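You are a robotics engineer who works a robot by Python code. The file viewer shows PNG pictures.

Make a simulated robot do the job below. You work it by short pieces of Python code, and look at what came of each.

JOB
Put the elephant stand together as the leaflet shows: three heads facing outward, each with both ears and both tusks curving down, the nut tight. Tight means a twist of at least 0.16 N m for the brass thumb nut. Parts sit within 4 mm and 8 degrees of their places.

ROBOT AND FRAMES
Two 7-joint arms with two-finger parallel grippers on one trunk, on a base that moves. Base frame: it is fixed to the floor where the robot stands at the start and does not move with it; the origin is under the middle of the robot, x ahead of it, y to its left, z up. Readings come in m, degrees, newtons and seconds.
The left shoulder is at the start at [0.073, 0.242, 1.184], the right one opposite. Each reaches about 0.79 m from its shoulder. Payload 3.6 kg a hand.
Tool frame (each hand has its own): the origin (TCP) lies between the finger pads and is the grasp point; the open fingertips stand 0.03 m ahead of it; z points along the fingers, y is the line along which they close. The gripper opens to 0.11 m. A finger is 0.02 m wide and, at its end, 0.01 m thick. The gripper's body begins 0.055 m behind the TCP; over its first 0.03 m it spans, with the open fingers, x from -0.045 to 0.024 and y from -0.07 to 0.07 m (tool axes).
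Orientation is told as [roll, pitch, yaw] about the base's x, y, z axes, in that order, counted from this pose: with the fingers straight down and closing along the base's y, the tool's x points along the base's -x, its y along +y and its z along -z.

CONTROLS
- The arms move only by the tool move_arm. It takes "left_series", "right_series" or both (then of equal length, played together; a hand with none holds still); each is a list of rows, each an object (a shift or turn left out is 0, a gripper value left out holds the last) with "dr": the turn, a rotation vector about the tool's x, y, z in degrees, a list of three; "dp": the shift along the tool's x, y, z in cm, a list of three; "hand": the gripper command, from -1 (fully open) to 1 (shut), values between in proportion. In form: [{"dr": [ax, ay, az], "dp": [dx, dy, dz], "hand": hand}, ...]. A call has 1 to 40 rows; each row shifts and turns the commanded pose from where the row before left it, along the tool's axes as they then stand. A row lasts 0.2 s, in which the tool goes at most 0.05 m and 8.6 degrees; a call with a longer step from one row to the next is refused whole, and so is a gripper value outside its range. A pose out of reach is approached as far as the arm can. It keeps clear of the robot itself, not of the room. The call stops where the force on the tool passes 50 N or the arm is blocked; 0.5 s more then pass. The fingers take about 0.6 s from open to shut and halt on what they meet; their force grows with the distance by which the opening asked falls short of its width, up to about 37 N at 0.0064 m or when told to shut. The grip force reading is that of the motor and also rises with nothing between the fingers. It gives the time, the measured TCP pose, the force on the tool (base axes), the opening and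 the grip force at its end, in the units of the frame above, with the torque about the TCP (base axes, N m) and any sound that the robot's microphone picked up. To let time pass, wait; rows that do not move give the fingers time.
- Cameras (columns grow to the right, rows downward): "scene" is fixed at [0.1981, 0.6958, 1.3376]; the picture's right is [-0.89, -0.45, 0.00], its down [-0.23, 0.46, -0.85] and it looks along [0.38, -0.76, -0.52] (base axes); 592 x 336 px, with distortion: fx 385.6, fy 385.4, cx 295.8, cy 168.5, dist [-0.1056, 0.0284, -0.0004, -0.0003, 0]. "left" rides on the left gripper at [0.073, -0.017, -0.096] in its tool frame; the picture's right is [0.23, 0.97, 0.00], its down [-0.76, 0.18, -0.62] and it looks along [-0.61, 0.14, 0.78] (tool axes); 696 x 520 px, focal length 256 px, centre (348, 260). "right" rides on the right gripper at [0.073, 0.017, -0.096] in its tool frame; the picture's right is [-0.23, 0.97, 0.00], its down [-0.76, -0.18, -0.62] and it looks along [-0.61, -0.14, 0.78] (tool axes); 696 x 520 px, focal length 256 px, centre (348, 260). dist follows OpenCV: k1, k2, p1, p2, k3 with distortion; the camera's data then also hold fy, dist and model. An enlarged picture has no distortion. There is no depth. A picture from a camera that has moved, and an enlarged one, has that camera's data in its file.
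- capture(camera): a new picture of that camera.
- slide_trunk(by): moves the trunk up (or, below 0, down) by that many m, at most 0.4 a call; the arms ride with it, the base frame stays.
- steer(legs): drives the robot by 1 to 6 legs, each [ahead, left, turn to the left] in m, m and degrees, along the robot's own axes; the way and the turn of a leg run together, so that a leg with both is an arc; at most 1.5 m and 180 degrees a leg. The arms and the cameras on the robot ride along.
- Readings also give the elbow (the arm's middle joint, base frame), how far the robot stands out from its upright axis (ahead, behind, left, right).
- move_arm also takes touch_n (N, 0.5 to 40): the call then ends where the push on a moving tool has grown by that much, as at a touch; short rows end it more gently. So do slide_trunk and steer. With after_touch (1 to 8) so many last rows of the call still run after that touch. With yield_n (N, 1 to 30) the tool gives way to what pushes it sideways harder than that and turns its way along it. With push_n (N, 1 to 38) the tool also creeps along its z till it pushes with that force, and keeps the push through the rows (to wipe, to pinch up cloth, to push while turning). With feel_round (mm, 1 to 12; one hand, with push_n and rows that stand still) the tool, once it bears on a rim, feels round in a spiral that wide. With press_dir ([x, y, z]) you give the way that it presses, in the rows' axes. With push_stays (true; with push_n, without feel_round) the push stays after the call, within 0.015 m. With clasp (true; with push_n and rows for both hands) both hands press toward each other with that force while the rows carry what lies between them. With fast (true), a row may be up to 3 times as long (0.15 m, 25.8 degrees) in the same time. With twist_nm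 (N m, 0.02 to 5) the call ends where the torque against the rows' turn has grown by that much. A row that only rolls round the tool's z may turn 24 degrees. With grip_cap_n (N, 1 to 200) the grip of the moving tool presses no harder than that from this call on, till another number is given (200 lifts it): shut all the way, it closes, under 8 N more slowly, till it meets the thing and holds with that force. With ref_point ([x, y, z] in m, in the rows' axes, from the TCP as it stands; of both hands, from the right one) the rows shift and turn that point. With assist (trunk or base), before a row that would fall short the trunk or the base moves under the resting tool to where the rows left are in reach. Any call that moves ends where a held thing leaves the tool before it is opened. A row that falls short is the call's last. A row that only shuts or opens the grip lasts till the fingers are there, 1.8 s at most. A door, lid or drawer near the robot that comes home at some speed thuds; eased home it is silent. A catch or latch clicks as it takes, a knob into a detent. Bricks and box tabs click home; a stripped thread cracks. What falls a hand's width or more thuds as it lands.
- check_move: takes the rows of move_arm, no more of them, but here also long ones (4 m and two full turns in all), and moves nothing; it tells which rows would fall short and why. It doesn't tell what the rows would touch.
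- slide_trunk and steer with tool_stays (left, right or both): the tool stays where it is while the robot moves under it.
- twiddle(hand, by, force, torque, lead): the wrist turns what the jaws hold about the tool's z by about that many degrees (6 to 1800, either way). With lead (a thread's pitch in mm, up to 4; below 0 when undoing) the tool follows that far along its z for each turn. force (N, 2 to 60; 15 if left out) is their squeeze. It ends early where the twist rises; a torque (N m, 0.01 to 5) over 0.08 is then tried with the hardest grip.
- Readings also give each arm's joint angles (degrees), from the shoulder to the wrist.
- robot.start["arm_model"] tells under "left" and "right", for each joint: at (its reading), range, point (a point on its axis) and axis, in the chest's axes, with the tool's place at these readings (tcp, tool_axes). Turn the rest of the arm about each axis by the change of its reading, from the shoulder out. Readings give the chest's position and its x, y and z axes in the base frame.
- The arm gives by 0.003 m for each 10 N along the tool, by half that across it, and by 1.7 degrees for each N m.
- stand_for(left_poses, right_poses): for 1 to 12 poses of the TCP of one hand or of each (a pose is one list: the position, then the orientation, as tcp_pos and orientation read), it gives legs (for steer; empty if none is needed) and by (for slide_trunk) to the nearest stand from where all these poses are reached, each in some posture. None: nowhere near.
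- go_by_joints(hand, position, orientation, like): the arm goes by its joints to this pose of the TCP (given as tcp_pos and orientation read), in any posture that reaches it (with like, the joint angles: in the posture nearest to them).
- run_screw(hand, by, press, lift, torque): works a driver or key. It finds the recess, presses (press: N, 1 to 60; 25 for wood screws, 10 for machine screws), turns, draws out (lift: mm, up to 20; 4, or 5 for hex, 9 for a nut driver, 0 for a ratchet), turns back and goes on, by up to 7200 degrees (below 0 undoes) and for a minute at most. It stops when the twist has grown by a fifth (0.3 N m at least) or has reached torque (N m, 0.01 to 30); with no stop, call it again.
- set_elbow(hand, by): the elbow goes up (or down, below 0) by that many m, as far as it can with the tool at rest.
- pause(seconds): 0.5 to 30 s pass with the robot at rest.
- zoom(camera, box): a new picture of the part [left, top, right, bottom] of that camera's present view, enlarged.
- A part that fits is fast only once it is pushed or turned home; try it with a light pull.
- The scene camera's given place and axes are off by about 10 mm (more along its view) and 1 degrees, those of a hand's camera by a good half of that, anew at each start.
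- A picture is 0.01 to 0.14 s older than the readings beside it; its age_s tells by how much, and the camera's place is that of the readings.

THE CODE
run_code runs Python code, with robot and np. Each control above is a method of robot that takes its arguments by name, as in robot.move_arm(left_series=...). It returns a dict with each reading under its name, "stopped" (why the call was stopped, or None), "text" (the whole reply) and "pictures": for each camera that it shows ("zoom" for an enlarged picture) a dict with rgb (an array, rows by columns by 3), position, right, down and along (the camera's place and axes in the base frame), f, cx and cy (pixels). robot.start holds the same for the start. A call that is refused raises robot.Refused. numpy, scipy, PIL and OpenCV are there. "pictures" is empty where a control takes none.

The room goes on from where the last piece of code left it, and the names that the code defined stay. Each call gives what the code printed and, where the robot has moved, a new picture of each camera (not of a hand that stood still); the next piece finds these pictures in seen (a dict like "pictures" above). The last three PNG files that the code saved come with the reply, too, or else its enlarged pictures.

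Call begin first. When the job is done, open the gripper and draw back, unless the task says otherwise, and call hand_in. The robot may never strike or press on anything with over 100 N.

Request:
begin()

```text
The code runs in /workdir/runs/start0.
clock: 0.0
left_tcp_pos: [0.348, -0.0195, 1.1137]
left_orientation: [0.0, 0.1, 0.2]
left_wrist_force: [-0.6, -0.2, -0.5]
left_wrist_torque: [-0.02, -0.01, 0.0]
left_gripper_width: 0.1102
left_grasp_force: 0.4
left_joint angles: [125.9, 10.5, -93.6, 108.7, -94.6, 100.1, -114.9]
left_elbow: [0.3505, 0.2724, 1.3263]
right_tcp_pos: [0.3608, -0.4416, 1.1142]
right_orientation: [-0.1, 0.0, 0.0]
right_wrist_force: [-1.0, -0.3, 0.1]
right_wrist_torque: [0.03, -0.03, -0.02]
right_gripper_width: 0.1101
right_grasp_force: 0.0
right_joint angles: [70.4, 85.2, -36.6, 115.5, 161.6, -150.6, 93.4]
right_elbow: [0.1228, -0.5518, 1.1842]
trunk travel left (down, up): [-0.3, 0.463]
robot x, y, heading: [-0.0001, -0.0035, 0.4]
stands out: [0.426, 0.27, 0.325, 0.617]
chest position: [0.0538, -0.0002, 1.1863]
chest axes: [[0.989, 0.0, -0.1481], [0.0, 1.0, 0.0002], [0.1481, -0.0002, 0.989]]
at 0 s; pictures: scene, right, left
```

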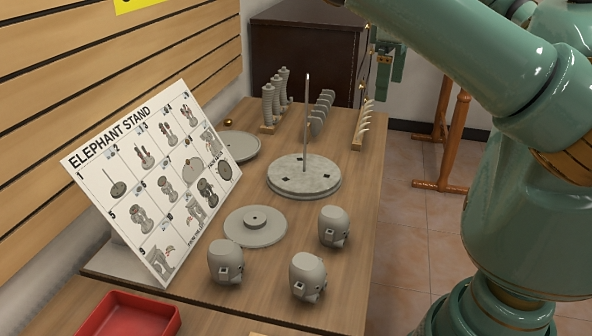

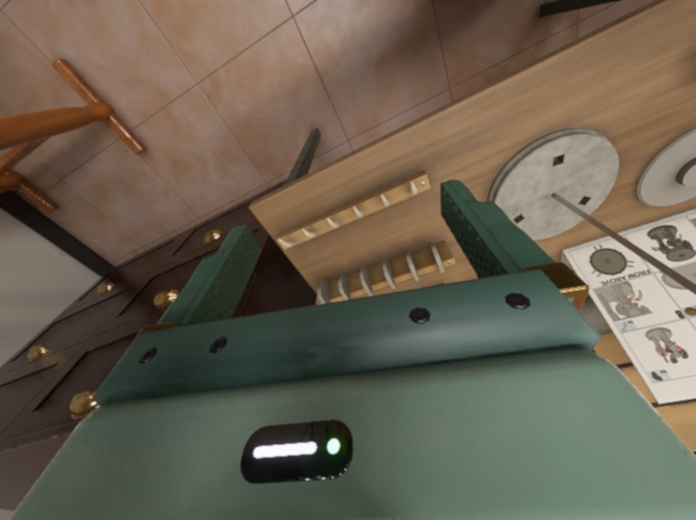

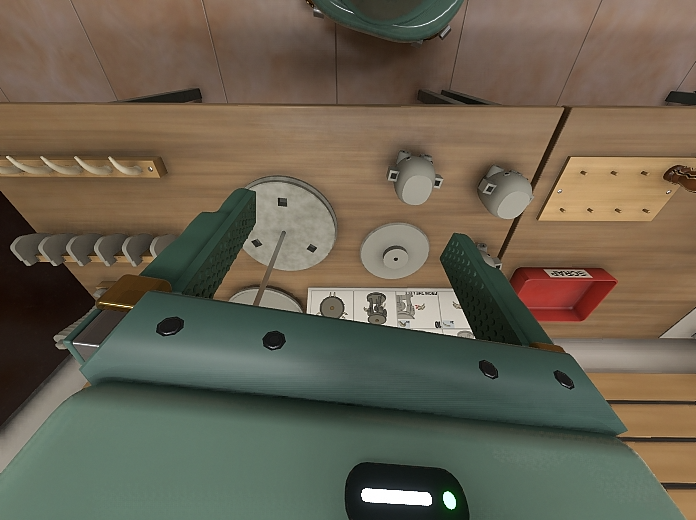

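```python
import numpy as np, cv2
from PIL import Image
print(robot.start.keys())
print(robot.start['arm_model'])
for k,v in robot.start['pictures'].items():
    print(k,{a:b for a,b in v.items() if a!='rgb'})
z=robot.zoom(camera='scene',box=[55,70,255,290])
print(z['text'])
print({a:b for a,b in z['pictures']['zoom'].items() if a!='rgb'}, z['pictures']['zoom']['rgb'].shape)
```

```text
dict_keys(['stopped', 'text', 'clock', 'left_tcp_pos', 'left_orientation', 'left_wrist_force', 'left_wrist_torque', 'left_gripper_width', 'left_grasp_force', 'left_joint angles', 'left_elbow', 'right_tcp_pos', 'right_orientation', 'right_wrist_force', 'right_wrist_torque', 'right_gripper_width', 'right_grasp_force', 'right_joint angles', 'right_elbow', 'trunk travel left (down, up)', 'robot x, y, heading', 'stands out', 'chest position', 'chest axes', 'pictures', 'arm_model'])
{'left': {'at': [125.93, 10.46, -93.62, 108.75, -94.65, 100.06, -114.94], 'range': [[-66.0, 170.0], [-23.0, 147.0], [-147.0, 147.0], [2.0, 144.0], [-164.0, 164.0], [-164.0, 164.0], [-172.0, 172.0]], 'point': [[0.0194, 0.1739, 0.0002], [0.0194, 0.242, 0.0002], [0.0939, 0.259, 0.0542], [0.2731, 0.27, 0.1819], [0.2893, 0.1748, 0.1861], [0.2732, -0.0187, 0.16], [0.2814, -0.0186, 0.1056]], 'axis': [[0.0, -1.0, 0.0002], [-0.5872, 0.0002, 0.8095], [-0.796, -0.1816, -0.5774], [0.5767, 0.0619, -0.8146], [0.082, 0.9877, 0.1331], [0.7021, 0.3658, 0.611], [-0.1481, -0.0003, 0.989]], 'slides': [False, False, False, False, False, False, False], 'tcp': [0.3014, -0.0186, -0.0279], 'tool_axes': [[-0.989, -0.001, -0.1481], [-0.001, 1.0, 0.0001], [0.1481, 0.0003, -0.989]]}, 'right': {'at': [70.38, 85.23, -36.61, 115.49, 161.65, -150.62, 93.44], 'range': [[-66.0, 170.0], [-23.0, 147.0], [-147.0, 147.0], [2.0, 144.0], [-164.0, 164.0],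 [-164.0, 164.0], [-172.0, 172.0]], 'point': [[0.0194, -0.1734, 0.0002], [0.0194, -0.2415, 0.0003], [0.0267, -0.3347, -0.0023], [0.068, -0.5509, 0.0079], [0.1464, -0.5329, 0.0615], [0.2863, -0.4401, 0.1623], [0.2945, -0.4402, 0.1079]], 'axis': [[0.0, -1.0, 0.0002], [-0.3353, -0.0002, -0.9421], [0.0783, -0.9965, -0.0277], [-0.5536, -0.0666, 0.8301], [0.7147, 0.4737, 0.5146], [0.929, 0.0522, -0.3663], [0.1485, -0.001, -0.9889]], 'slides': [False, False, False, False, False, False, False], 'tcp': [0.3145, -0.4403, -0.0256], 'tool_axes': [[-0.9889, -0.0008, -0.1485], [-0.0007, 1.0, -0.0011], [0.1485, -0.001, -0.9889]]}}
scene {'position': array([0.1981, 0.6958, 1.3376]), 'right': array([-0.893 , -0.4501,  0.    ]), 'down': array([-0.2341,  0.4645, -0.8541]), 'along': array([ 0.3845, -0.7627, -0.5201]), 'f': 385.6, 'cx': 295.8, 'cy': 168.5, 'fy': 385.4, 'dist': array([-0.1056,  0.0284, -0.0004, -0.0003,  0.    ]), 'model': 'radial', 'age_s': 0.128}
right {'position': array([ 0.2892, -0.4234,  1.21  ]), 'right': array([0.2257, 0.9742, 0.0012]), 'down': array([ 0.7618, -0.1773,  0.6231]), 'along': array([ 0.6073, -0.1398, -0.7821]), 'f': 255.5, 'cx': 348.0, 'cy': 260.0, 'age_s': 0.107}
left {'position': array([ 0.2751, -0.0373,  1.2102]), 'right': array([-0.2295,  0.9733,  0.0012]), 'down': array([0.7622, 0.1789, 0.6221]), 'along': array([ 0.6053,  0.1437, -0.783 ]), 'f': 255.5, 'cx': 348.0, 'cy': 260.0, 'age_s': 0.114}
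1.45 times; it has an f, cx and cy of its own
{'position': array([0.1981, 0.6958, 1.3376]), 'right': array([-0.893 , -0.4501,  0.    ]), 'down': array([-0.2341,  0.4645, -0.8541]), 'along': array([ 0.3845, -0.7627, -0.5201]), 'f': 558.9, 'cx': 469.7, 'cy': 149.3, 'age_s': 0.128} (335, 592, 3)
at 0 s; pictures: 002_zoom.png
```

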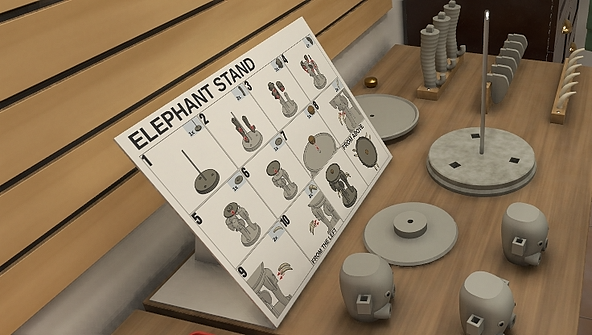

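```python
def sv(name,img,scale=1):
    im=Image.fromarray(img)
    if scale!=1: im=im.resize((int(im.width*scale),int(im.height*scale)),Image.LANCZOS)
    im.save(name)
for i,b in enumerate([[70,140,170,210],[130,95,230,165],[100,195,200,280]]):
    z=robot.zoom(camera='scene',box=b)
    sv(f'z{i}.png',z['pictures']['zoom']['rgb'],2)
```

```text
at 0 s; pictures: z0.png, z1.png, z2.png
```

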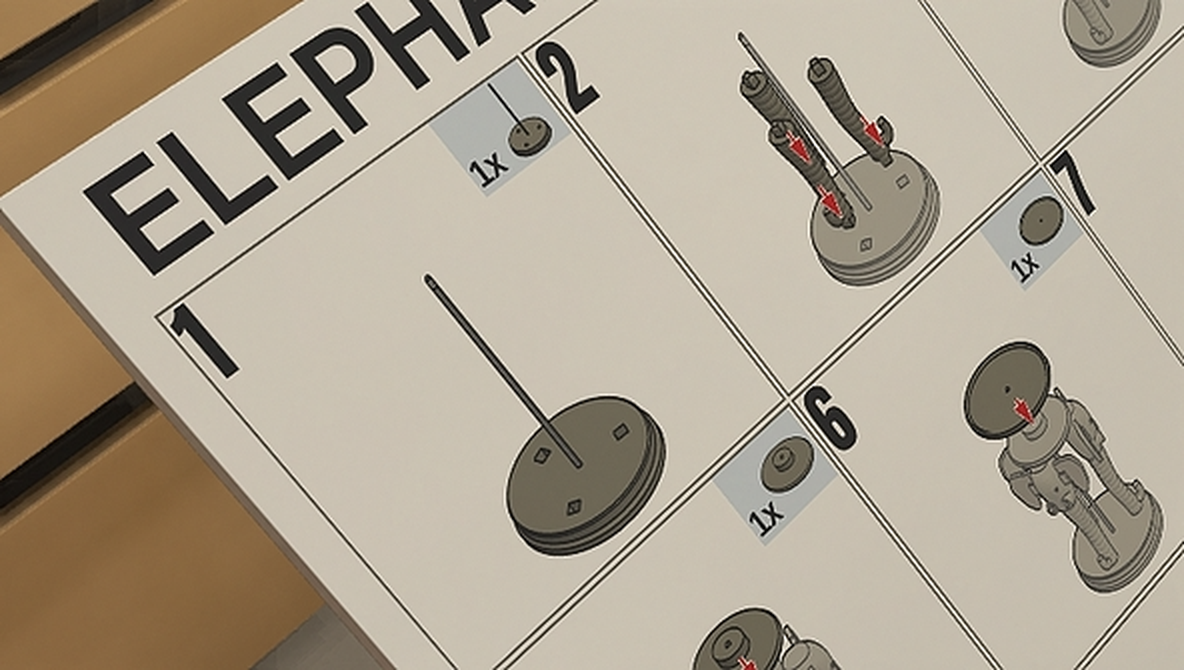

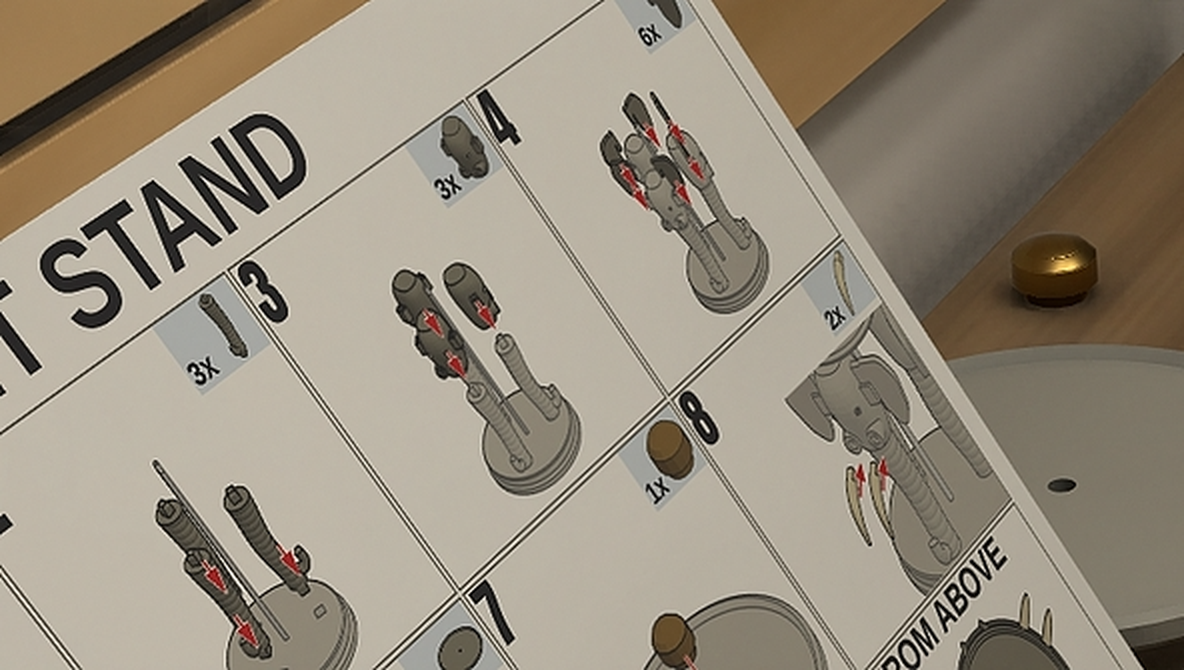

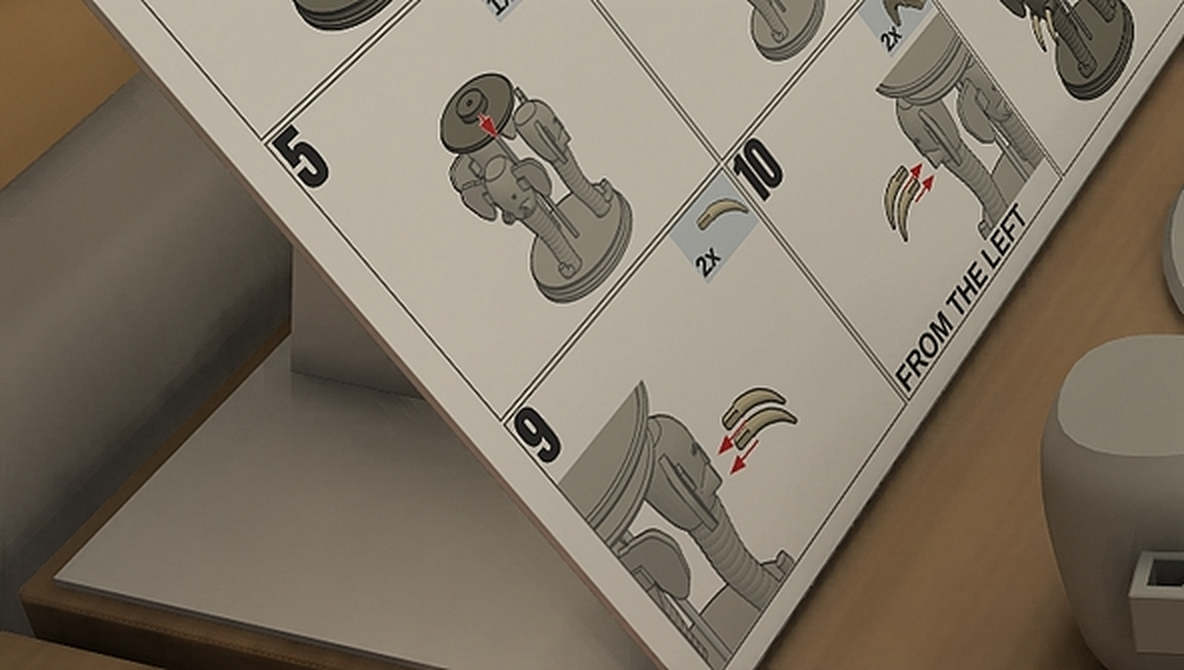

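```python
for i,b in enumerate([[245,55,385,155],[195,190,365,310],[150,125,250,215]]):
    z=robot.zoom(camera='scene',box=b)
    sv(f'z{i}.png',z['pictures']['zoom']['rgb'],2)
```

```text
at 0 s; pictures: z0.png, z1.png, z2.png
```

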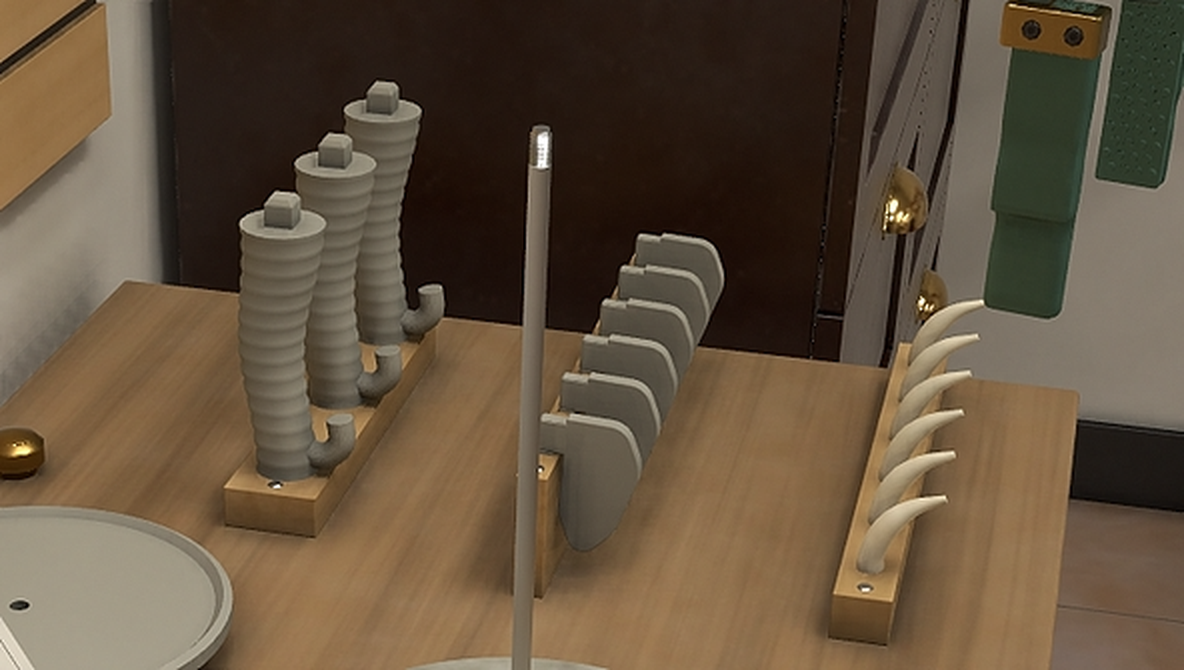

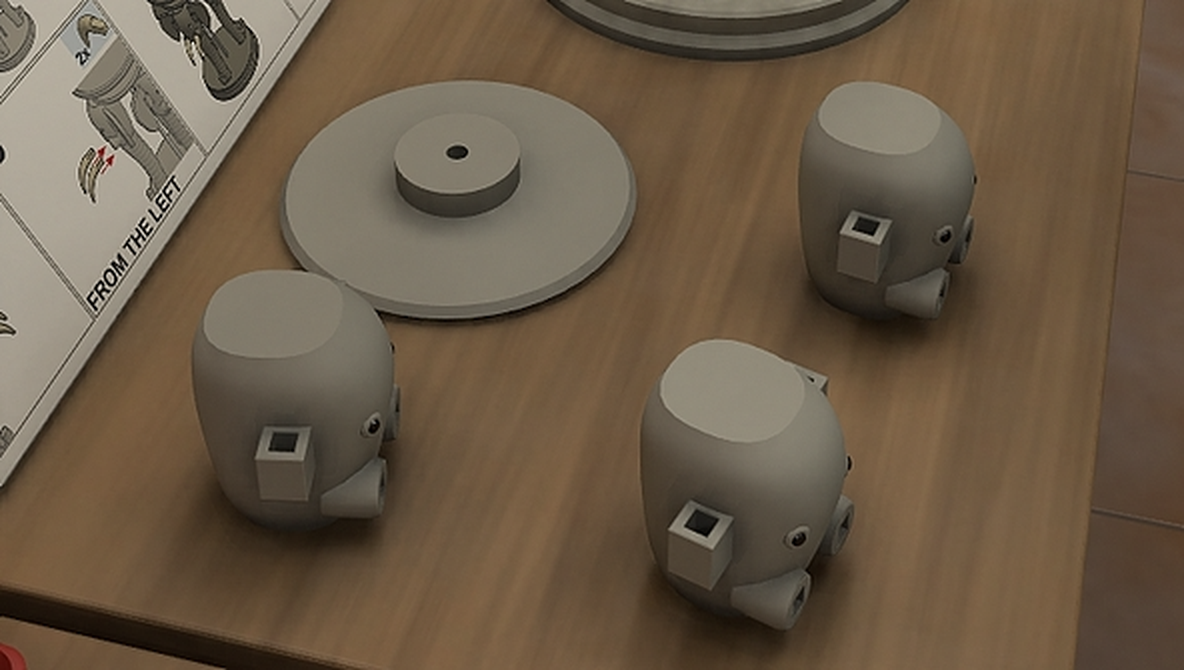

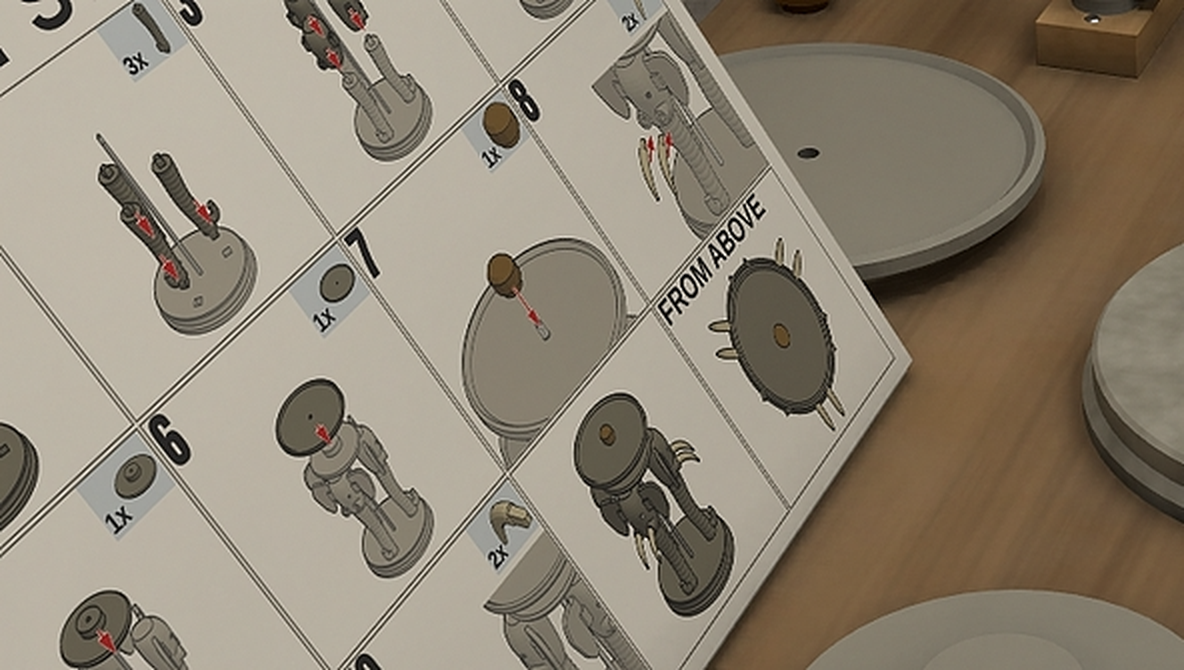

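```python
from scipy.spatial.transform import Rotation as Rot
from scipy.optimize import least_squares
np.set_printoptions(precision=4,suppress=True,linewidth=160)
R0=np.diag([-1.,1,-1])
def o2R(o): return Rot.from_euler('xyz',o,degrees=True).as_matrix()@R0
def R2o(R): return Rot.from_matrix(R@R0).as_euler('xyz',degrees=True)
def unit(v): v=np.array(v,float); return v/np.linalg.norm(v)
def ray(c,uv):
    uv=np.array(uv,float)
    if 'dist' in c:
        K=np.array([[c['f'],0,c['cx']],[0,c['fy'],c['cy']],[0,0,1]])
        x,y=cv2.undistortPoints(uv.reshape(1,1,2),K,np.array(c['dist'])).ravel()
    else:
        x,y=(uv[0]-c['cx'])/c['f'],(uv[1]-c['cy'])/c['f']
    return np.array(c['position']),unit(c['along']+x*c['right']+y*c['down'])
def proj(c,P):
    P=np.array(P,float); d=P-c['position']
    x=d@c['right']/(d@c['along']); y=d@c['down']/(d@c['along'])
    if 'dist' in c:
        k1,k2,p1,p2,k3=c['dist']; r2=x*x+y*y; s=1+k1*r2+k2*r2**2+k3*r2**3
        x,y=x*s+2*p1*x*y+p2*(r2+2*x*x),y*s+p1*(r2+2*y*y)+2*p2*x*y
        return np.stack([c['cx']+c['f']*x,c['cy']+c['fy']*y],-1)
    return np.stack([c['cx']+c['f']*x,c['cy']+c['f']*y],-1)
def onz(c,uv,z):
    o,d=ray(c,uv); return o+d*(z-o[2])/d[2]
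def tri(obs):
    A=np.zeros((3,3));b=np.zeros(3);rs=[]
    for c,uv in obs:
        o,d=ray(c,uv); M=np.eye(3)-np.outer(d,d); A+=M;b+=M@o;rs.append((o,M))
    P=np.linalg.solve(A,b)
    return P,np.array([np.linalg.norm(M@(P-o)) for o,M in rs])
S=robot.start['pictures']
print('rod base',tri([(S['scene'],(304,171)),(S['left'],(283,232)),(S['right'],(554,195))]))
print('rod top',tri([(S['scene'],(308,73)),(S['right'],(696,288))]))
print('disc hole',tri([(S['scene'],(254.5,217.5)),(S['left'],(396,258))]))
print('head1 top',tri([(S['scene'],(333,212)),(S['left'],(419,188))]))
print('head2 top',tri([(S['scene'],(308,261)),(S['left'],(513,204))]))
print('tusk rack screw',tri([(S['scene'],(356.5,145)),(S['left'],(152,167)),(S['right'],(421,182))]))
for n,uv,z in [('nut',(228,122),.78),('plate',(228,148),.78),('trunk1',(268,86),.9),('trunk3',(285,68),.9),('ear1',(315,117),.83),('ear6',(329,90),.83),('head3',(225,249),.84),('leafletTL',(60,162),0.95),('leafletBL',(166,288),.77),('leafletBR',(243,175),.77),('table corner',(388,111),.76),('table corner',(247,96),.76)]:
    print(n,onz(S['scene'],uv,z))
```

```text
rod base (array([ 0.569 , -0.1032,  0.7833]), array([0.0108, 0.0046, 0.0085]))
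rod top (array([ 0.5632, -0.1175,  1.0406]), array([0.0212, 0.0212]))
disc hole (array([0.5771, 0.1357, 0.7955]), array([0.0075, 0.0075]))
head1 top (array([0.4057, 0.1012, 0.849 ]), array([0.007, 0.007]))
head2 top (array([0.3937, 0.2513, 0.8505]), array([0.0048, 0.0048]))
tusk rack screw (array([ 0.4969, -0.3331,  0.7715]), array([0.0117, 0.005 , 0.0091]))
nut [ 0.9618 -0.294   0.78  ]
plate [ 0.8497 -0.1362  0.78  ]
trunk1 [ 0.8481 -0.3841  0.9   ]
trunk3 [ 0.895  -0.5941  0.9   ]
ear1 [ 0.6626 -0.3643  0.83  ]
ear6 [ 0.7202 -0.6225  0.83  ]
head3 [0.5539 0.2824 0.84  ]
leafletTL [0.9314 0.3239 0.95  ]
leafletBL [0.6413 0.3653 0.77  ]
leafletBR [ 0.7323 -0.0402  0.77  ]
table corner [ 0.4995 -0.6922  0.76  ]
table corner [ 1.0716 -0.5819  0.76  ]
at 0 s; pictures: none, as the robot has not moved
```

```python
import time, pickle
ST=dict(robot.start)
LOG=[]
def upd(r):
    for k,v in r.items():
        if k not in('pictures',): ST[k]=v
    ST['pics']=r.get('pictures',{})
    return r
def pose(h): return np.array(ST[h+'_tcp_pos'],float),o2R(ST[h+'_orientation'])
def brief(h,r=None):
    s=ST
    print(h,'p',np.array(s[h+'_tcp_pos']),'o',s[h+'_orientation'],'F',s[h+'_wrist_force'],'T',s[h+'_wrist_torque'],'w',s[h+'_gripper_width'],'g',s[h+'_grasp_force'],'stop:',s.get('stopped'))
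def rows_to(p0,Ra,p1,Rb,step=0.03,astep=6.,n=None):
    rv=Rot.from_matrix(Ra.T@Rb).as_rotvec()
    if n is None: n=max(1,int(np.ceil(np.linalg.norm(p1-p0)/step-1e-6)),int(np.ceil(np.degrees(np.linalg.norm(rv))/astep-1e-6)))
    rows=[];R=Ra.copy()
    for i in range(n):
        rows.append({'dp':list(map(float,R.T@(p1-p0)/n*100)),'dr':list(map(float,np.degrees(rv)/n))})
        R=R@Rot.from_rotvec(rv/n).as_matrix()
    return rows
def asR(o):
    o=np.array(o,float); return o if o.shape==(3,3) else o2R(o)
def mv(h,rows,**kw):
    r=robot.move_arm(**{h+'_series':rows},**kw); upd(r); return r
def goto(h,p=None,o=None,step=0.03,astep=6.,quiet=False,**kw):
    p0,Ra=pose(h)
    p1=p0 if p is None else np.array(p,float); Rb=Ra if o is None else asR(o)
    rows=rows_to(p0,Ra,p1,Rb,step,astep)
    while rows:
        r=mv(h,rows[:40],**kw); rows=rows[40:]
        if r['stopped']: break
    if not quiet or r['stopped']: brief(h)
    return r
def chk(h,wps):
    p0,Ra=pose(h); rows=[]
    for p,o in wps:
        p=np.array(p,float);Rb=asR(o); rows+=rows_to(p0,Ra,p,Rb,0.1,20); p0,Ra=p,Rb
    r=robot.check_move(**{h+'_series':rows}); return r['text']
print(chk('left',[([0.55,0.13,1.1],[0,-25,0])]))
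r=goto('left',[0.55,0.13,1.1],[0,-25,0])
print(r['text'])
```

```text
every row is in reach
left p [0.5511 0.1298 1.1007] o [0.0, -25.1, -0.2] F [-1.1, 0.8, -0.1] T [-0.01, 0.02, 0.01] w 0.1102 g 0.1 stop: None
clock: 2.5
left_tcp_pos: [0.5511, 0.1298, 1.1007]
left_orientation: [0.0, -25.1, -0.2]
left_wrist_force: [-1.1, 0.8, -0.1]
left_wrist_torque: [-0.01, 0.02, 0.01]
left_gripper_width: 0.1102
left_grasp_force: 0.1
left_joint angles: [126.1, 31.1, -109.6, 102.2, -116.3, 85.0, -133.7]
left_elbow: [0.3284, 0.3772, 1.3051]
right_tcp_pos: [0.3609, -0.4415, 1.1144]
right_orientation: [-0.1, 0.0, 0.0]
right_wrist_force: [-0.2, -0.3, 0.0]
right_wrist_torque: [0.0, -0.01, 0.03]
right_gripper_width: 0.1101
right_grasp_force: 0.1
right_joint angles: [70.5, 85.1, -36.7, 115.4, 161.8, -150.9, 93.7]
right_elbow: [0.1261, -0.5547, 1.1853]
left joints allow a turn about the tool's z of: [40.0, -330.0]
trunk travel left (down, up): [-0.3, 0.463]
robot x, y, heading: [-0.0001, -0.0035, 0.4]
stands out: [0.573, 0.27, 0.449, 0.617]
chest position: [0.0537, -0.0002, 1.1863]
chest axes: [[0.989, 0.0, -0.148], [0.0, 1.0, 0.0002], [0.148, -0.0002, 0.989]]
at 2 s; pictures: scene, left
```

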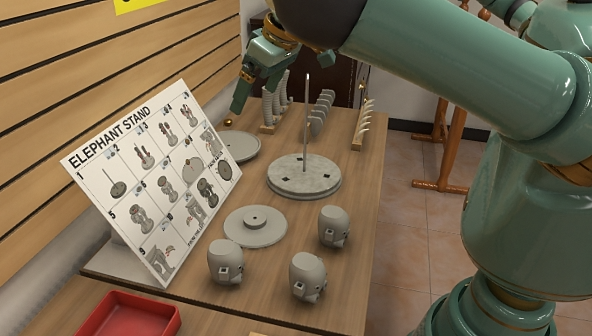

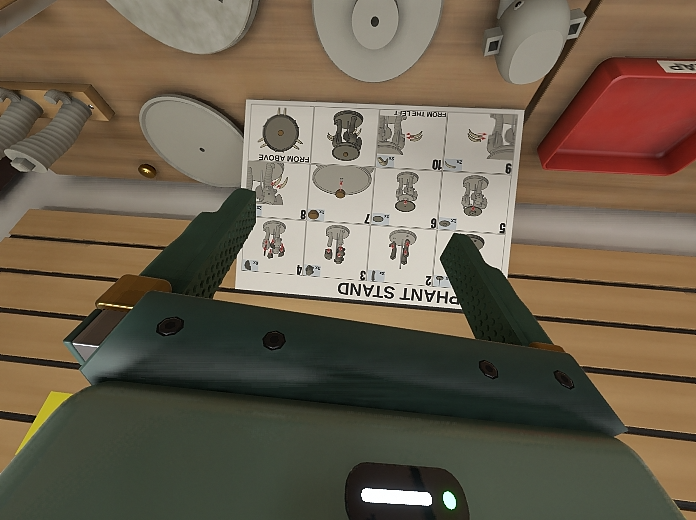

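```python
def Z(cam,box):
    z=robot.zoom(camera=cam,box=[int(round(b)) for b in box]); return z['pictures']['zoom']
for i,b in enumerate([[240,100,385,209],[375,105,520,214],[240,185,450,295]]):
    c=Z('left',b); sv(f'z{i}.png',c['rgb'][::-1,::-1],1.7)
```

```text
at 2 s; pictures: z0.png, z1.png, z2.png
```

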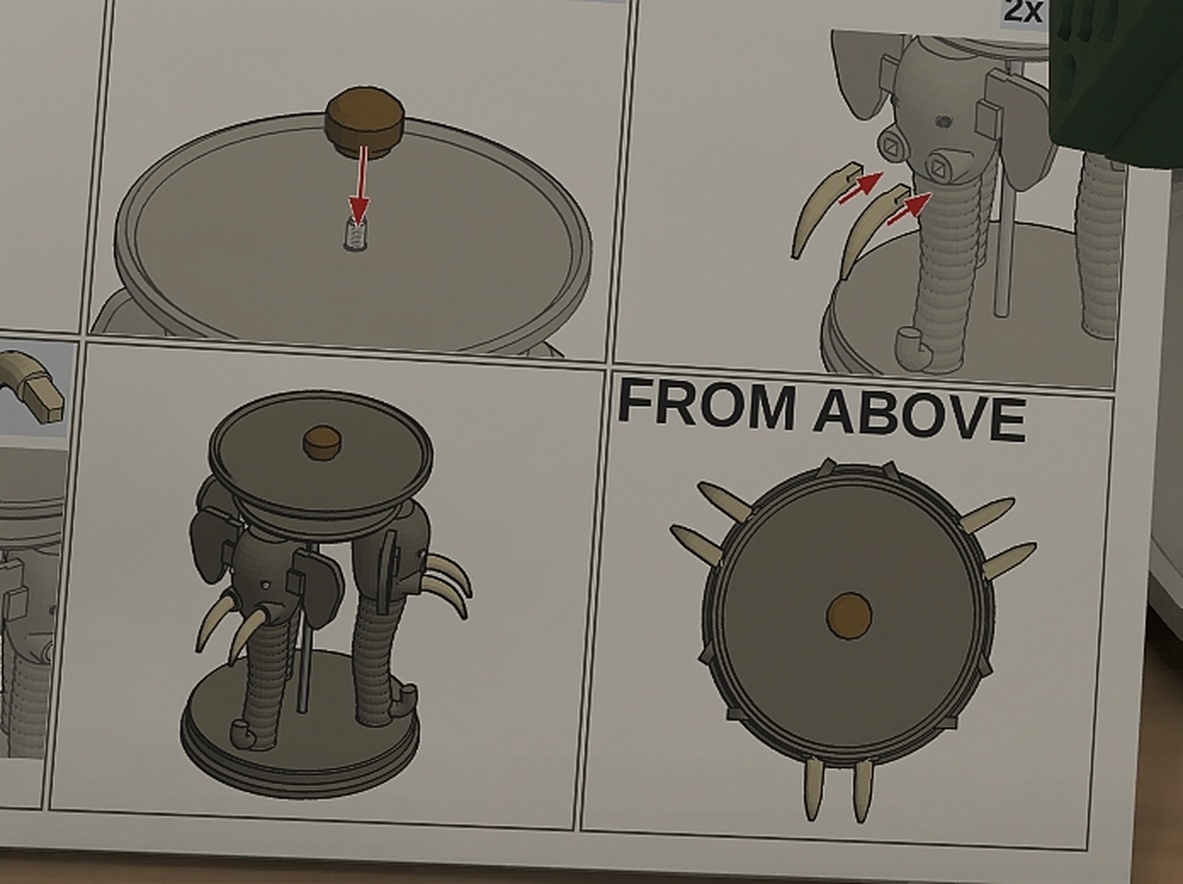

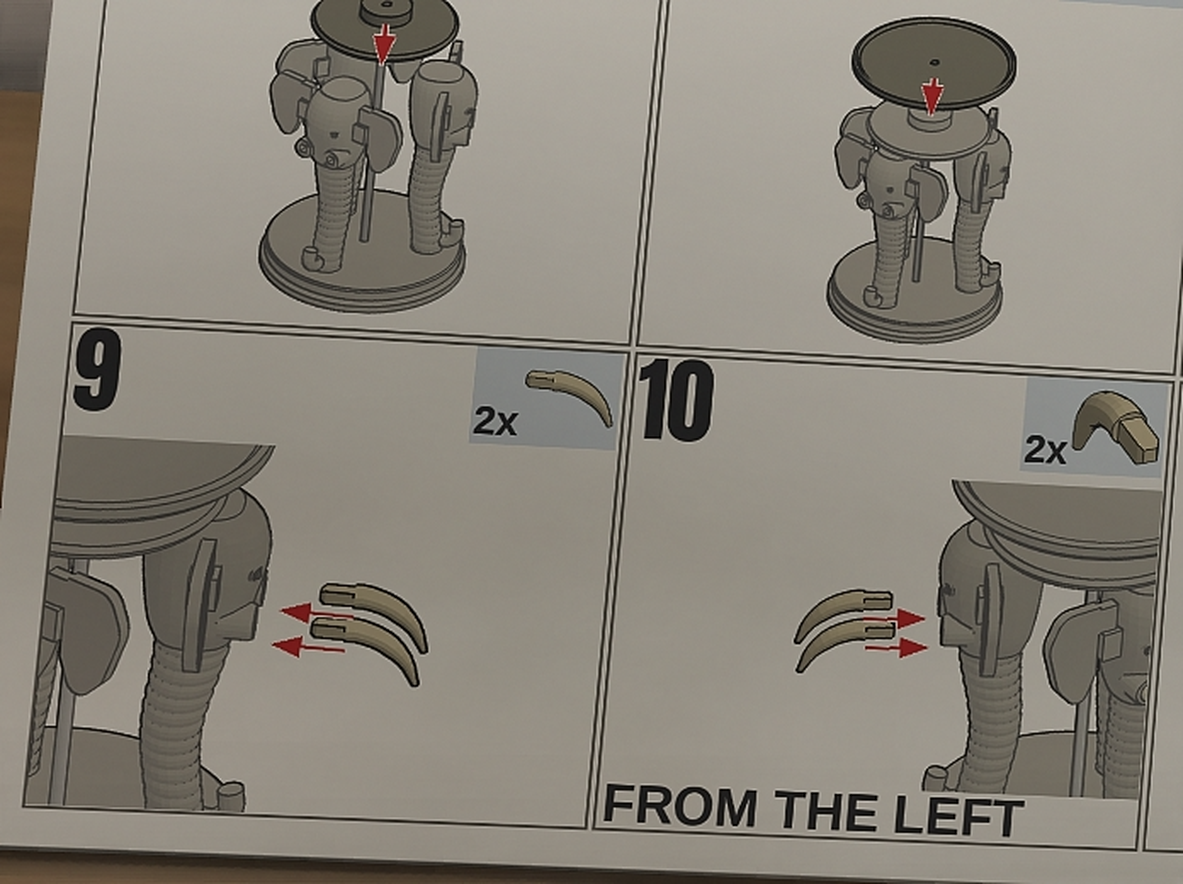

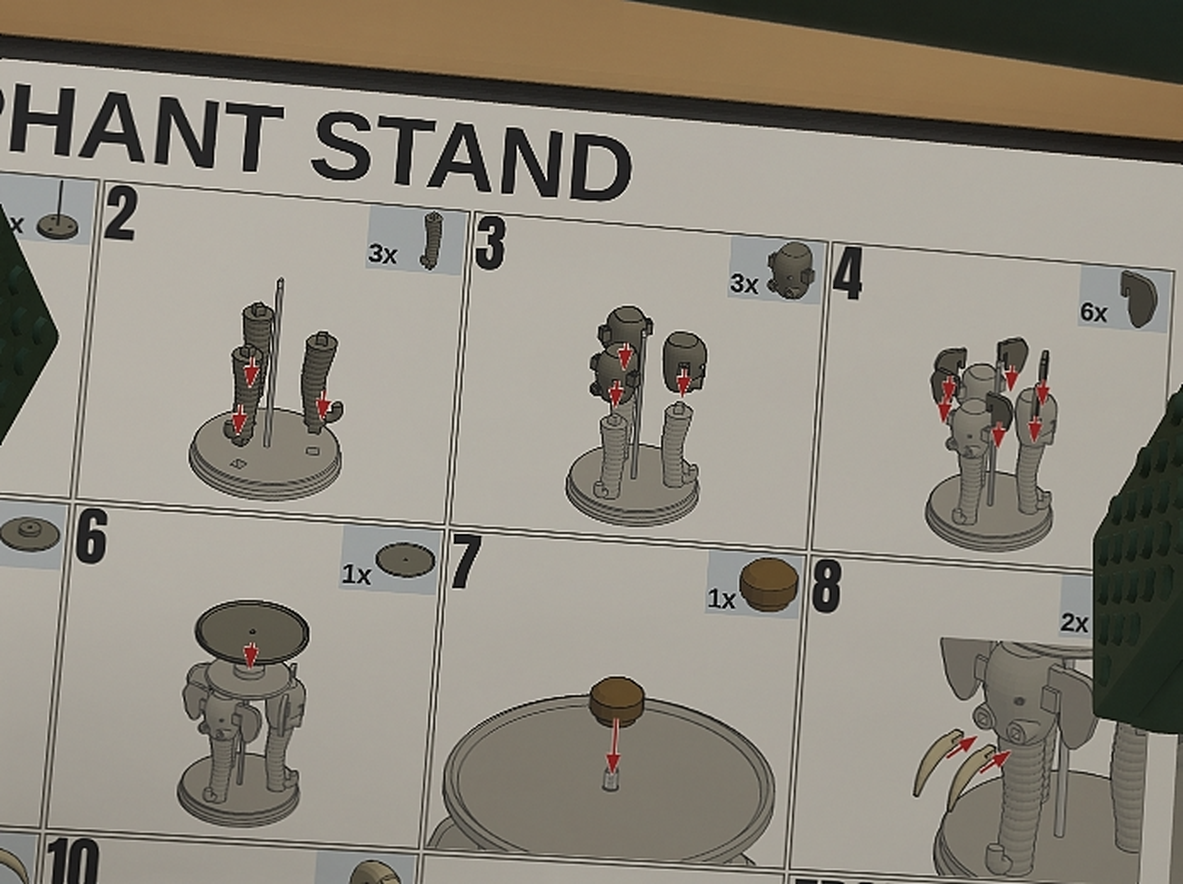

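```python
# nominal mounts from start
MOUNT={}
for h in('left','right'):
    c=robot.start['pictures'][h]; p=np.array(robot.start[h+'_tcp_pos']); R=o2R(robot.start[h+'_orientation'])
    Rc=np.stack([c['right'],c['down'],c['along']],1)
    MOUNT[h]=(R.T@(c['position']-p),R.T@Rc); print(h,MOUNT[h])
def look_pose(h,T,o,d,uv=(348,140)):
    R=asR(o); t,Rm=MOUNT[h]
    v=R@Rm@unit([(uv[0]-348)/255.5,(uv[1]-260)/255.5,1])
    return np.array(T)-d*v-R@t
def cap(cam): 
    r=robot.capture(camera=cam); return r['pictures'][cam]
c1=cap('left')
print(tri([(c1,(375,21)),(S['left'],(396,258))]))
print('leaflet corner',tri([(c1,(247,99)),(S['left'],(308,287.5))]))
LT=np.array([0.735,0.17,0.83])
views=[([0,-25,0],.36),([0,-10,25],.36),([0,-35,-25],.36),([0,-15,-50],.38),([0,0,-80],.42),([20,-20,0],.38),([-20,-20,0],.38),([0,-25,50],.38),([0,-45,10],.36),([0,0,0],.40)]
for o,d in views:
    p=look_pose('left',LT,o,d); print(o,p,chk('left',[(p,o)]))
```

```text
left (array([ 0.0731, -0.0175, -0.0964]), array([[ 0.2261, -0.7617, -0.6072],
       [ 0.9741,  0.1762,  0.1416],
       [-0.0008, -0.6234,  0.7819]]))
right (array([ 0.0716,  0.018 , -0.0958]), array([[-0.2257, -0.7618, -0.6073],
       [ 0.9742, -0.1784, -0.1384],
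       [-0.0029, -0.6228,  0.7823]]))
(array([0.5721, 0.1342, 0.792 ]), array([0.0019, 0.0019]))
leaflet corner (array([ 0.7188, -0.0306,  0.7702]), array([0.0005, 0.0005]))
[0, -25, 0] [0.6203 0.1684 1.0566] every row is in reach
[0, -10, 25] [0.6885 0.1465 1.0786] every row is in reach
[0, -35, -25] [0.5963 0.2329 1.0333] every row is in reach
[0, -15, -50] [0.6796 0.2318 1.0907] left hand would fall short: row 2, 3 (row 2: joint 7 at its end (1 is at the shoulder); short by 0.039 m and 12.0 degrees; another posture of the arm reaches the last pose; with assist the robot looks for a place from which the rows are in reach)
[0, 0, -80] [0.7265 0.1905 1.1422] left hand would fall short: row 2, 3, 4, 5 (row 2: joint 7 at its end (1 is at the shoulder); short by 0.024 m and 10.0 degrees; no clear posture reaches the last pose from here; it does with the base 0.2 m ahead and 0.0 to the left; with assist the robot looks for a place from which the rows are in reach)
[20, -20, 0] [0.6356 0.074  1.0661] every row is in reach
[-20, -20, 0] [0.635  0.2609 1.0679] left hand would fall short: row 2 (row 2: joint 7 at its end (1 is at the shoulder); short by 0.011 m and 1.0 degrees; another posture of the arm reaches the last pose; with assist the robot looks for a place from which the rows are in reach)
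[0, -25, 50] [0.6554 0.071  1.0723] every row is in reach
[0, -45, 10] [0.5529 0.1362 1.0037] every row is in reach
[0, 0, 0] [0.7178 0.1663 1.1227] left hand would fall short: row 2 (row 2: joint 7 at its end (1 is at the shoulder); short by 0.074 m and 11.0 degrees; no clear posture reaches the last pose from here; it does with the base 0.2 m ahead and 0.0 to the left; with assist the robot looks for a place from which the rows are in reach)
at 2 s; pictures: scene
```

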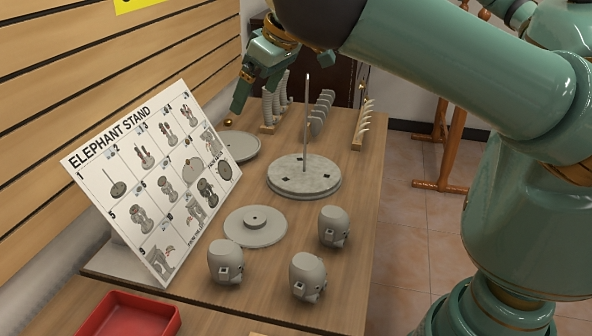

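```python
CAL={'left':[],'right':[]}
def box_around(c,P,w):
    u,v=proj(c,P); h=w*520/696
    u=np.clip(u,w/2,696-w/2); v=np.clip(v,h/2,520-h/2)
    return [u-w/2,v-h/2,u+w/2,v+h/2]
def calview(h,T):
    c=cap(h); z=Z(h,box_around(c,T,300))
    CAL[h].append(dict(full=c,zoom=z,pose=pose(h)))
    p,R=pose(h); Rc=np.stack([c['right'],c['down'],c['along']],1)
    print('   mount',R.T@(c['position']-p)*1000,np.degrees(Rot.from_matrix(MOUNT[h][1].T@R.T@Rc).as_rotvec()))
views=[([0,-25,0],.36),([0,-10,25],.36),([0,-35,-25],.36),([20,-20,0],.38),([0,-25,50],.38),([0,-20,80],.38),([-20,-25,20],.38),([0,-45,10],.36),([0,-25,15],.48)]
for o,d in views:
    p=look_pose('left',LT,o,d); t=chk('left',[(p,o)])
    if 'every row' not in t: print('skip',o,t[:100]); continue
    goto('left',p,o); calview('left',LT)
im=np.vstack([np.hstack([cv2.resize(CAL['left'][min(i*3+j,len(CAL['left'])-1)]['zoom']['rgb'],(348,260)) for j in range(3)]) for i in range(3)])
sv('m.png',im)
```

```text
left p [0.6204 0.1691 1.0562] o [0.0, -25.1, -0.2] F [0.1, 0.5, -0.2] T [0.02, 0.01, 0.02] w 0.1102 g 0.0 stop: None
   mount [ 71.4827 -16.2685 -96.208 ] [ 0.1982  0.0528 -0.1907]
left p [0.6874 0.1463 1.0783] o [0.1, -9.8, 25.3] F [-0.1, 0.4, -0.6] T [-0.04, -0.01, 0.0] w 0.1102 g 0.1 stop: None
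   mount [ 71.6218 -16.2918 -97.0348] [ 0.0238 -0.067  -0.0609]
left p [0.597  0.2342 1.0329] o [0.1, -35.3, -24.9] F [0.1, 0.0, 0.5] T [0.01, -0.01, -0.02] w 0.1102 g 0.1 stop: None
   mount [ 72.056  -18.422  -96.6313] [ 0.0544 -0.0157 -0.1017]
left p [0.6344 0.0727 1.0671] o [20.1, -19.8, 0.1] F [0.1, -0.4, 0.6] T [0.0, 0.02, 0.02] w 0.1102 g 0.2 stop: None
   mount [ 71.6993 -16.9033 -96.4862] [-0.025   0.1358 -0.1736]
left p [0.6567 0.0696 1.0722] o [0.1, -25.1, 49.9] F [-0.4, 1.0, -0.4] T [0.01, -0.01, -0.01] w 0.1102 g 0.0 stop: None
   mount [ 71.1919 -16.3523 -96.3213] [-0.0543  0.052  -0.0832]
skip [0, -20, 80] left hand would fall short: row 1, 2 (row 1: the arm is stretched; short by 0.019 m and 9.0 degrees;
left p [0.591  0.2135 1.0586] o [-20.0, -25.1, 20.0] F [0.0, -0.2, -0.5] T [0.0, 0.0, 0.01] w 0.1102 g 0.2 stop: None
   mount [ 71.0443 -16.0675 -96.6683] [ 0.0536 -0.0084 -0.0545]
left p [0.5537 0.1392 1.0038] o [-0.8, -44.9, 10.6] F [-0.7, 0.1, 1.1] T [0.0, 0.01, -0.01] w 0.1102 g 0.1 stop: None
   mount [ 73.0718 -17.924  -96.7173] [ 0.0988  0.1631 -0.0261]
left p [0.5527 0.1105 1.1504] o [0.3, -25.1, 14.5] F [-0.2, -0.5, 0.9] T [0.0, -0.03, 0.01] w 0.1102 g 0.1 stop: None
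   mount [ 72.4592 -16.1257 -95.8677] [-0.     -0.0466 -0.058 ]
at 17 s; pictures: scene, left, m.png
```

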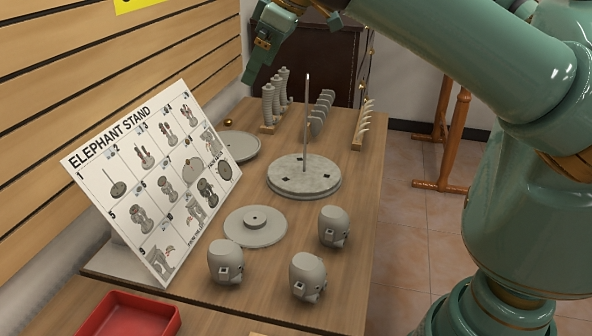

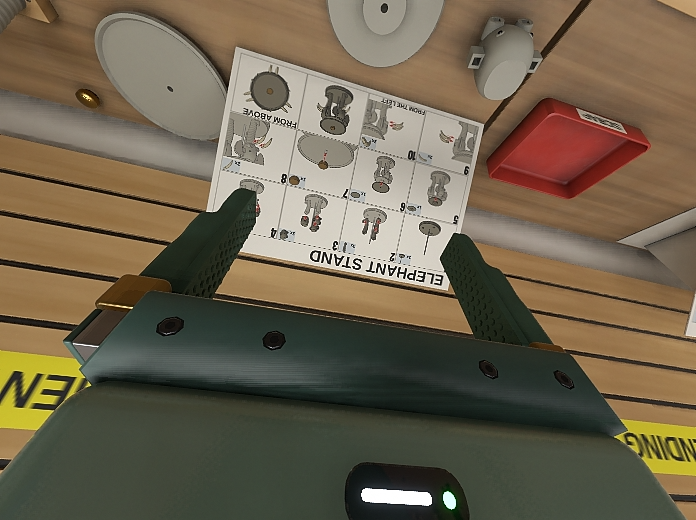

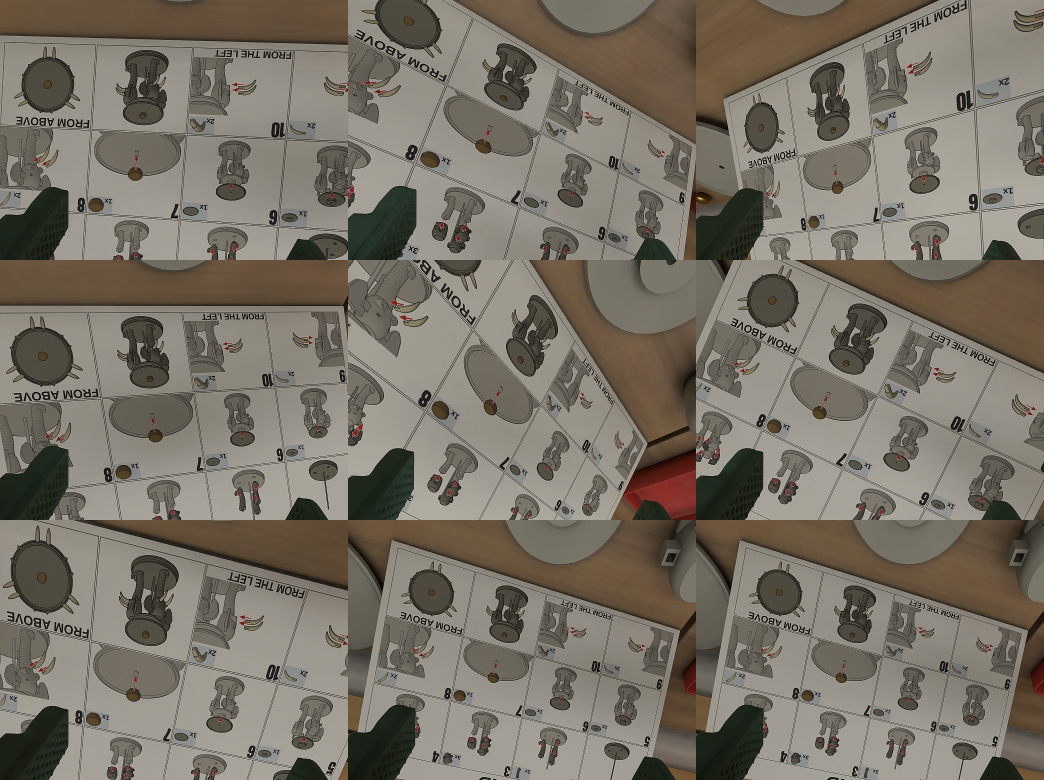

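```python
from scipy.sparse import lil_matrix
sift=cv2.SIFT_create(nfeatures=3000,contrastThreshold=0.015,enable_precise_upscale=True) if 'enable_precise_upscale' in (cv2.SIFT_create.__doc__ or '') else cv2.SIFT_create(nfeatures=3000,contrastThreshold=0.015)
print(cv2.__version__, 'enable_precise_upscale' in (cv2.SIFT_create.__doc__ or ''))
def camR(c): 
    M=np.stack([c['right'],c['down'],c['along']],1); U,_,Vt=np.linalg.svd(M); return U@Vt
def feats(c):
    g=cv2.cvtColor(c['rgb'],cv2.COLOR_RGB2GRAY)
    r=c['rgb'].astype(int); green=((r[...,1]-r[...,0])>6)&(g<110)
    green=cv2.morphologyEx(green.astype(np.uint8),cv2.MORPH_OPEN,np.ones((5,5)))
    m=(cv2.dilate(green,np.ones((25,25)))==0).astype(np.uint8)*255
    yy=(np.arange(g.shape[0])-c['cy'])/c['f']; m[yy>0.12]=0
    k,d=sift.detectAndCompute(g,m)
    uv=np.array([x.pt for x in k]); xy=(uv-[c['cx'],c['cy']])/c['f']
    return xy,d
def tracks(cs):
    F=[feats(c) for c in cs]; bf=cv2.BFMatcher()
    par={}
    def find(a):
        while par.setdefault(a,a)!=a: a=par[a]
        return a
    for i in range(len(cs)):
        for j in range(i+1,len(cs)):
            m=bf.knnMatch(F[i][1],F[j][1],k=2); g=[a for a,b in m if a.distance<0.72*b.distance]
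            if len(g)<12: continue
            A=F[i][0][[a.queryIdx for a in g]];B=F[j][0][[a.trainIdx for a in g]]
            H,inl=cv2.findHomography(A,B,cv2.RANSAC,1.2/cs[j]['f'])
            if H is None or inl.sum()<12: continue
            for a,ok in zip(g,inl.ravel()):
                if ok: par[find((i,a.queryIdx))]=find((j,a.trainIdx))
    T={}
    for a in list(par): T.setdefault(find(a),[]).append(a)
    out=[]
    for t in T.values():
        if len(t)>=4 and len({i for i,_ in t})==len(t): out.append([(i,F[i][0][k]) for i,k in t])
    return out
def BA(cs,hs,TR,free=False,sig=(0.0005,0.001),verbose=True):
    hands=sorted(set(hs)); n=len(cs)
    Pc=np.array([c['position'] for c in cs]);Rc=np.array([camR(c) for c in cs]);hi=np.array([hands.index(h) for h in hs])
    ci=np.array([i for t in TR for i,_ in t]);pi=np.array([k for k,t in enumerate(TR) for _ in t]);xy=np.array([x for t in TR for _,x in t]);ff=np.array([c['f'] for c in cs])[ci]
    def cams(x):
        d=x[:6*len(hands)].reshape(-1,6)[hi]
        if free: d=d+x[6*len(hands):].reshape(-1,6)
        return Pc+np.einsum('nij,nj->ni',Rc,d[:,:3]),Rc@Rot.from_rotvec(d[:,3:]).as_matrix()
    def pts(P,R):
        d=np.einsum('nij,nj->ni',R[ci],np.c_[xy,np.ones(len(xy))]);d/=np.linalg.norm(d,axis=1)[:,None]
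        M=np.eye(3)-d[:,:,None]*d[:,None,:];A=np.zeros((len(TR),3,3));b=np.zeros((len(TR),3))
        np.add.at(A,pi,M);np.add.at(b,pi,np.einsum('nij,nj->ni',M,P[ci]))
        return np.linalg.solve(A,b[...,None])[...,0]
    def res(x):
        P,R=cams(x);X=pts(P,R);q=np.einsum('nji,nj->ni',R[ci],X[pi]-P[ci])
        r=((q[:,:2]/q[:,2:]-xy)*ff[:,None]).ravel()
        if free: r=np.r_[r,(x[6*len(hands):].reshape(-1,6)/np.r_[[sig[0]]*3,[sig[1]]*3]).ravel()*0.4]
        return r
    x0=np.zeros(6*len(hands)+(6*n if free else 0))
    s=least_squares(res,x0,loss='soft_l1',f_scale=0.6,x_scale=1e-3)
    r=s.fun[:2*len(ci)].reshape(-1,2)
    if verbose:
        print('obs',len(ci),'median px',np.median(np.linalg.norm(r,axis=1)))
        for k,h in enumerate(hands): print(h,s.x[6*k:6*k+3]*1000,np.degrees(s.x[6*k+3:6*k+6]))
        if free: 
            e=s.x[6*len(hands):].reshape(-1,6); print(np.c_[e[:,:3]*1000,np.degrees(e[:,3:])])
    return {h:s.x[6*k:6*k+6] for k,h in enumerate(hands)},pts(*cams(s.x))
cs=[v['zoom'] for v in CAL['left']]
TR=tracks(cs);print(len(TR))
D,X=BA(cs,['left']*len(cs),TR)
D2,X=BA(cs,['left']*len(cs),TR,free=True)
```

```text
4.12.0 True
315
obs 1616 median px 1.281919557071892
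left [-5.0101  4.0742 -7.6466] [ 0.6264  0.2654 -0.7736]
obs 1616 median px 0.20141644013538051
left [-2.3918  2.4836 -5.7019] [ 0.6486 -0.6141  0.0293]
[[-0.1336 -0.0779 -0.5341 -0.0189 -0.0148  0.0023]
 [-0.4599  0.1426 -0.6512  0.0752  0.071   0.0013]
 [ 0.3227  0.2521  0.3609  0.0319  0.104  -0.0233]
 [-0.4147 -0.3099  0.3119 -0.0111 -0.2032  0.3471]
 [ 0.1073 -0.4716  0.5236  0.0808  0.0239  0.005 ]
 [ 1.6229  0.1572 -0.2134 -0.0317 -0.082  -0.1143]
 [-0.5931  1.04    0.4235 -0.091  -0.0639  0.0174]
 [ 0.2872 -0.4378 -0.3009 -0.0246  0.0844 -0.0182]]
at 17 s; pictures: none, as the robot has not moved
```

```python
print(ST['left_tcp_pos'],ST['left_orientation'])
for i in range(3):
    r=robot.capture(camera='left'); print(r['text'].replace('\n',' | ')[:300], r.keys()); c=r['pictures']['left']; print(c['position'],c['right'],c['along'])
    r=upd(robot.pause(seconds=0.5)); print(r['left_tcp_pos'],r['left_orientation'],r['left_joint angles'])
print(CAL['left'][-1]['zoom']['position'],CAL['left'][-1]['full']['position'],seen['left']['position'])
r=mv('left',[{}]); print(r['left_tcp_pos'],r['left_orientation'],r['left_joint angles'],r['pictures'].keys())
c=cap('left');print(c['position'],c['right'],c['along'])
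```

```text
[0.5527, 0.1105, 1.1504] [0.3, -25.1, 14.5]
taken dict_keys(['stopped', 'text', 'taken', 'pictures'])
[0.454  0.0678 1.2064] [-0.4443  0.8912 -0.0918] [ 0.817   0.3609 -0.4497]
[0.552, 0.1112, 1.1498] [0.3, -25.1, 14.5] [129.2, 23.9, -106.6, 94.8, -117.2, 98.0, -126.9]
taken dict_keys(['stopped', 'text', 'taken', 'pictures'])
[0.4535 0.0671 1.2059] [-0.4441  0.8912 -0.0921] [ 0.8167  0.3604 -0.4507]
[0.5522, 0.1113, 1.1497] [0.3, -25.1, 14.5] [129.1, 23.9, -106.6, 94.8, -117.2, 98.0, -126.9]
taken dict_keys(['stopped', 'text', 'taken', 'pictures'])
[0.4537 0.0671 1.2058] [-0.4443  0.8911 -0.0922] [ 0.8167  0.3606 -0.4505]
[0.5522, 0.1113, 1.1497] [0.3, -25.1, 14.5] [129.1, 23.9, -106.6, 94.8, -117.2, 98.0, -126.9]
[0.454  0.0678 1.2064] [0.454  0.0678 1.2064] [0.454  0.0678 1.2064]
[0.5522, 0.1113, 1.1497] [0.3, -25.1, 14.5] [129.1, 23.9, -106.6, 94.8, -117.2, 98.0, -126.9] dict_keys([])
[0.4537 0.0671 1.2058] [-0.4443  0.8911 -0.0922] [ 0.8167  0.3606 -0.4505]
at 19 s; pictures: scene
```

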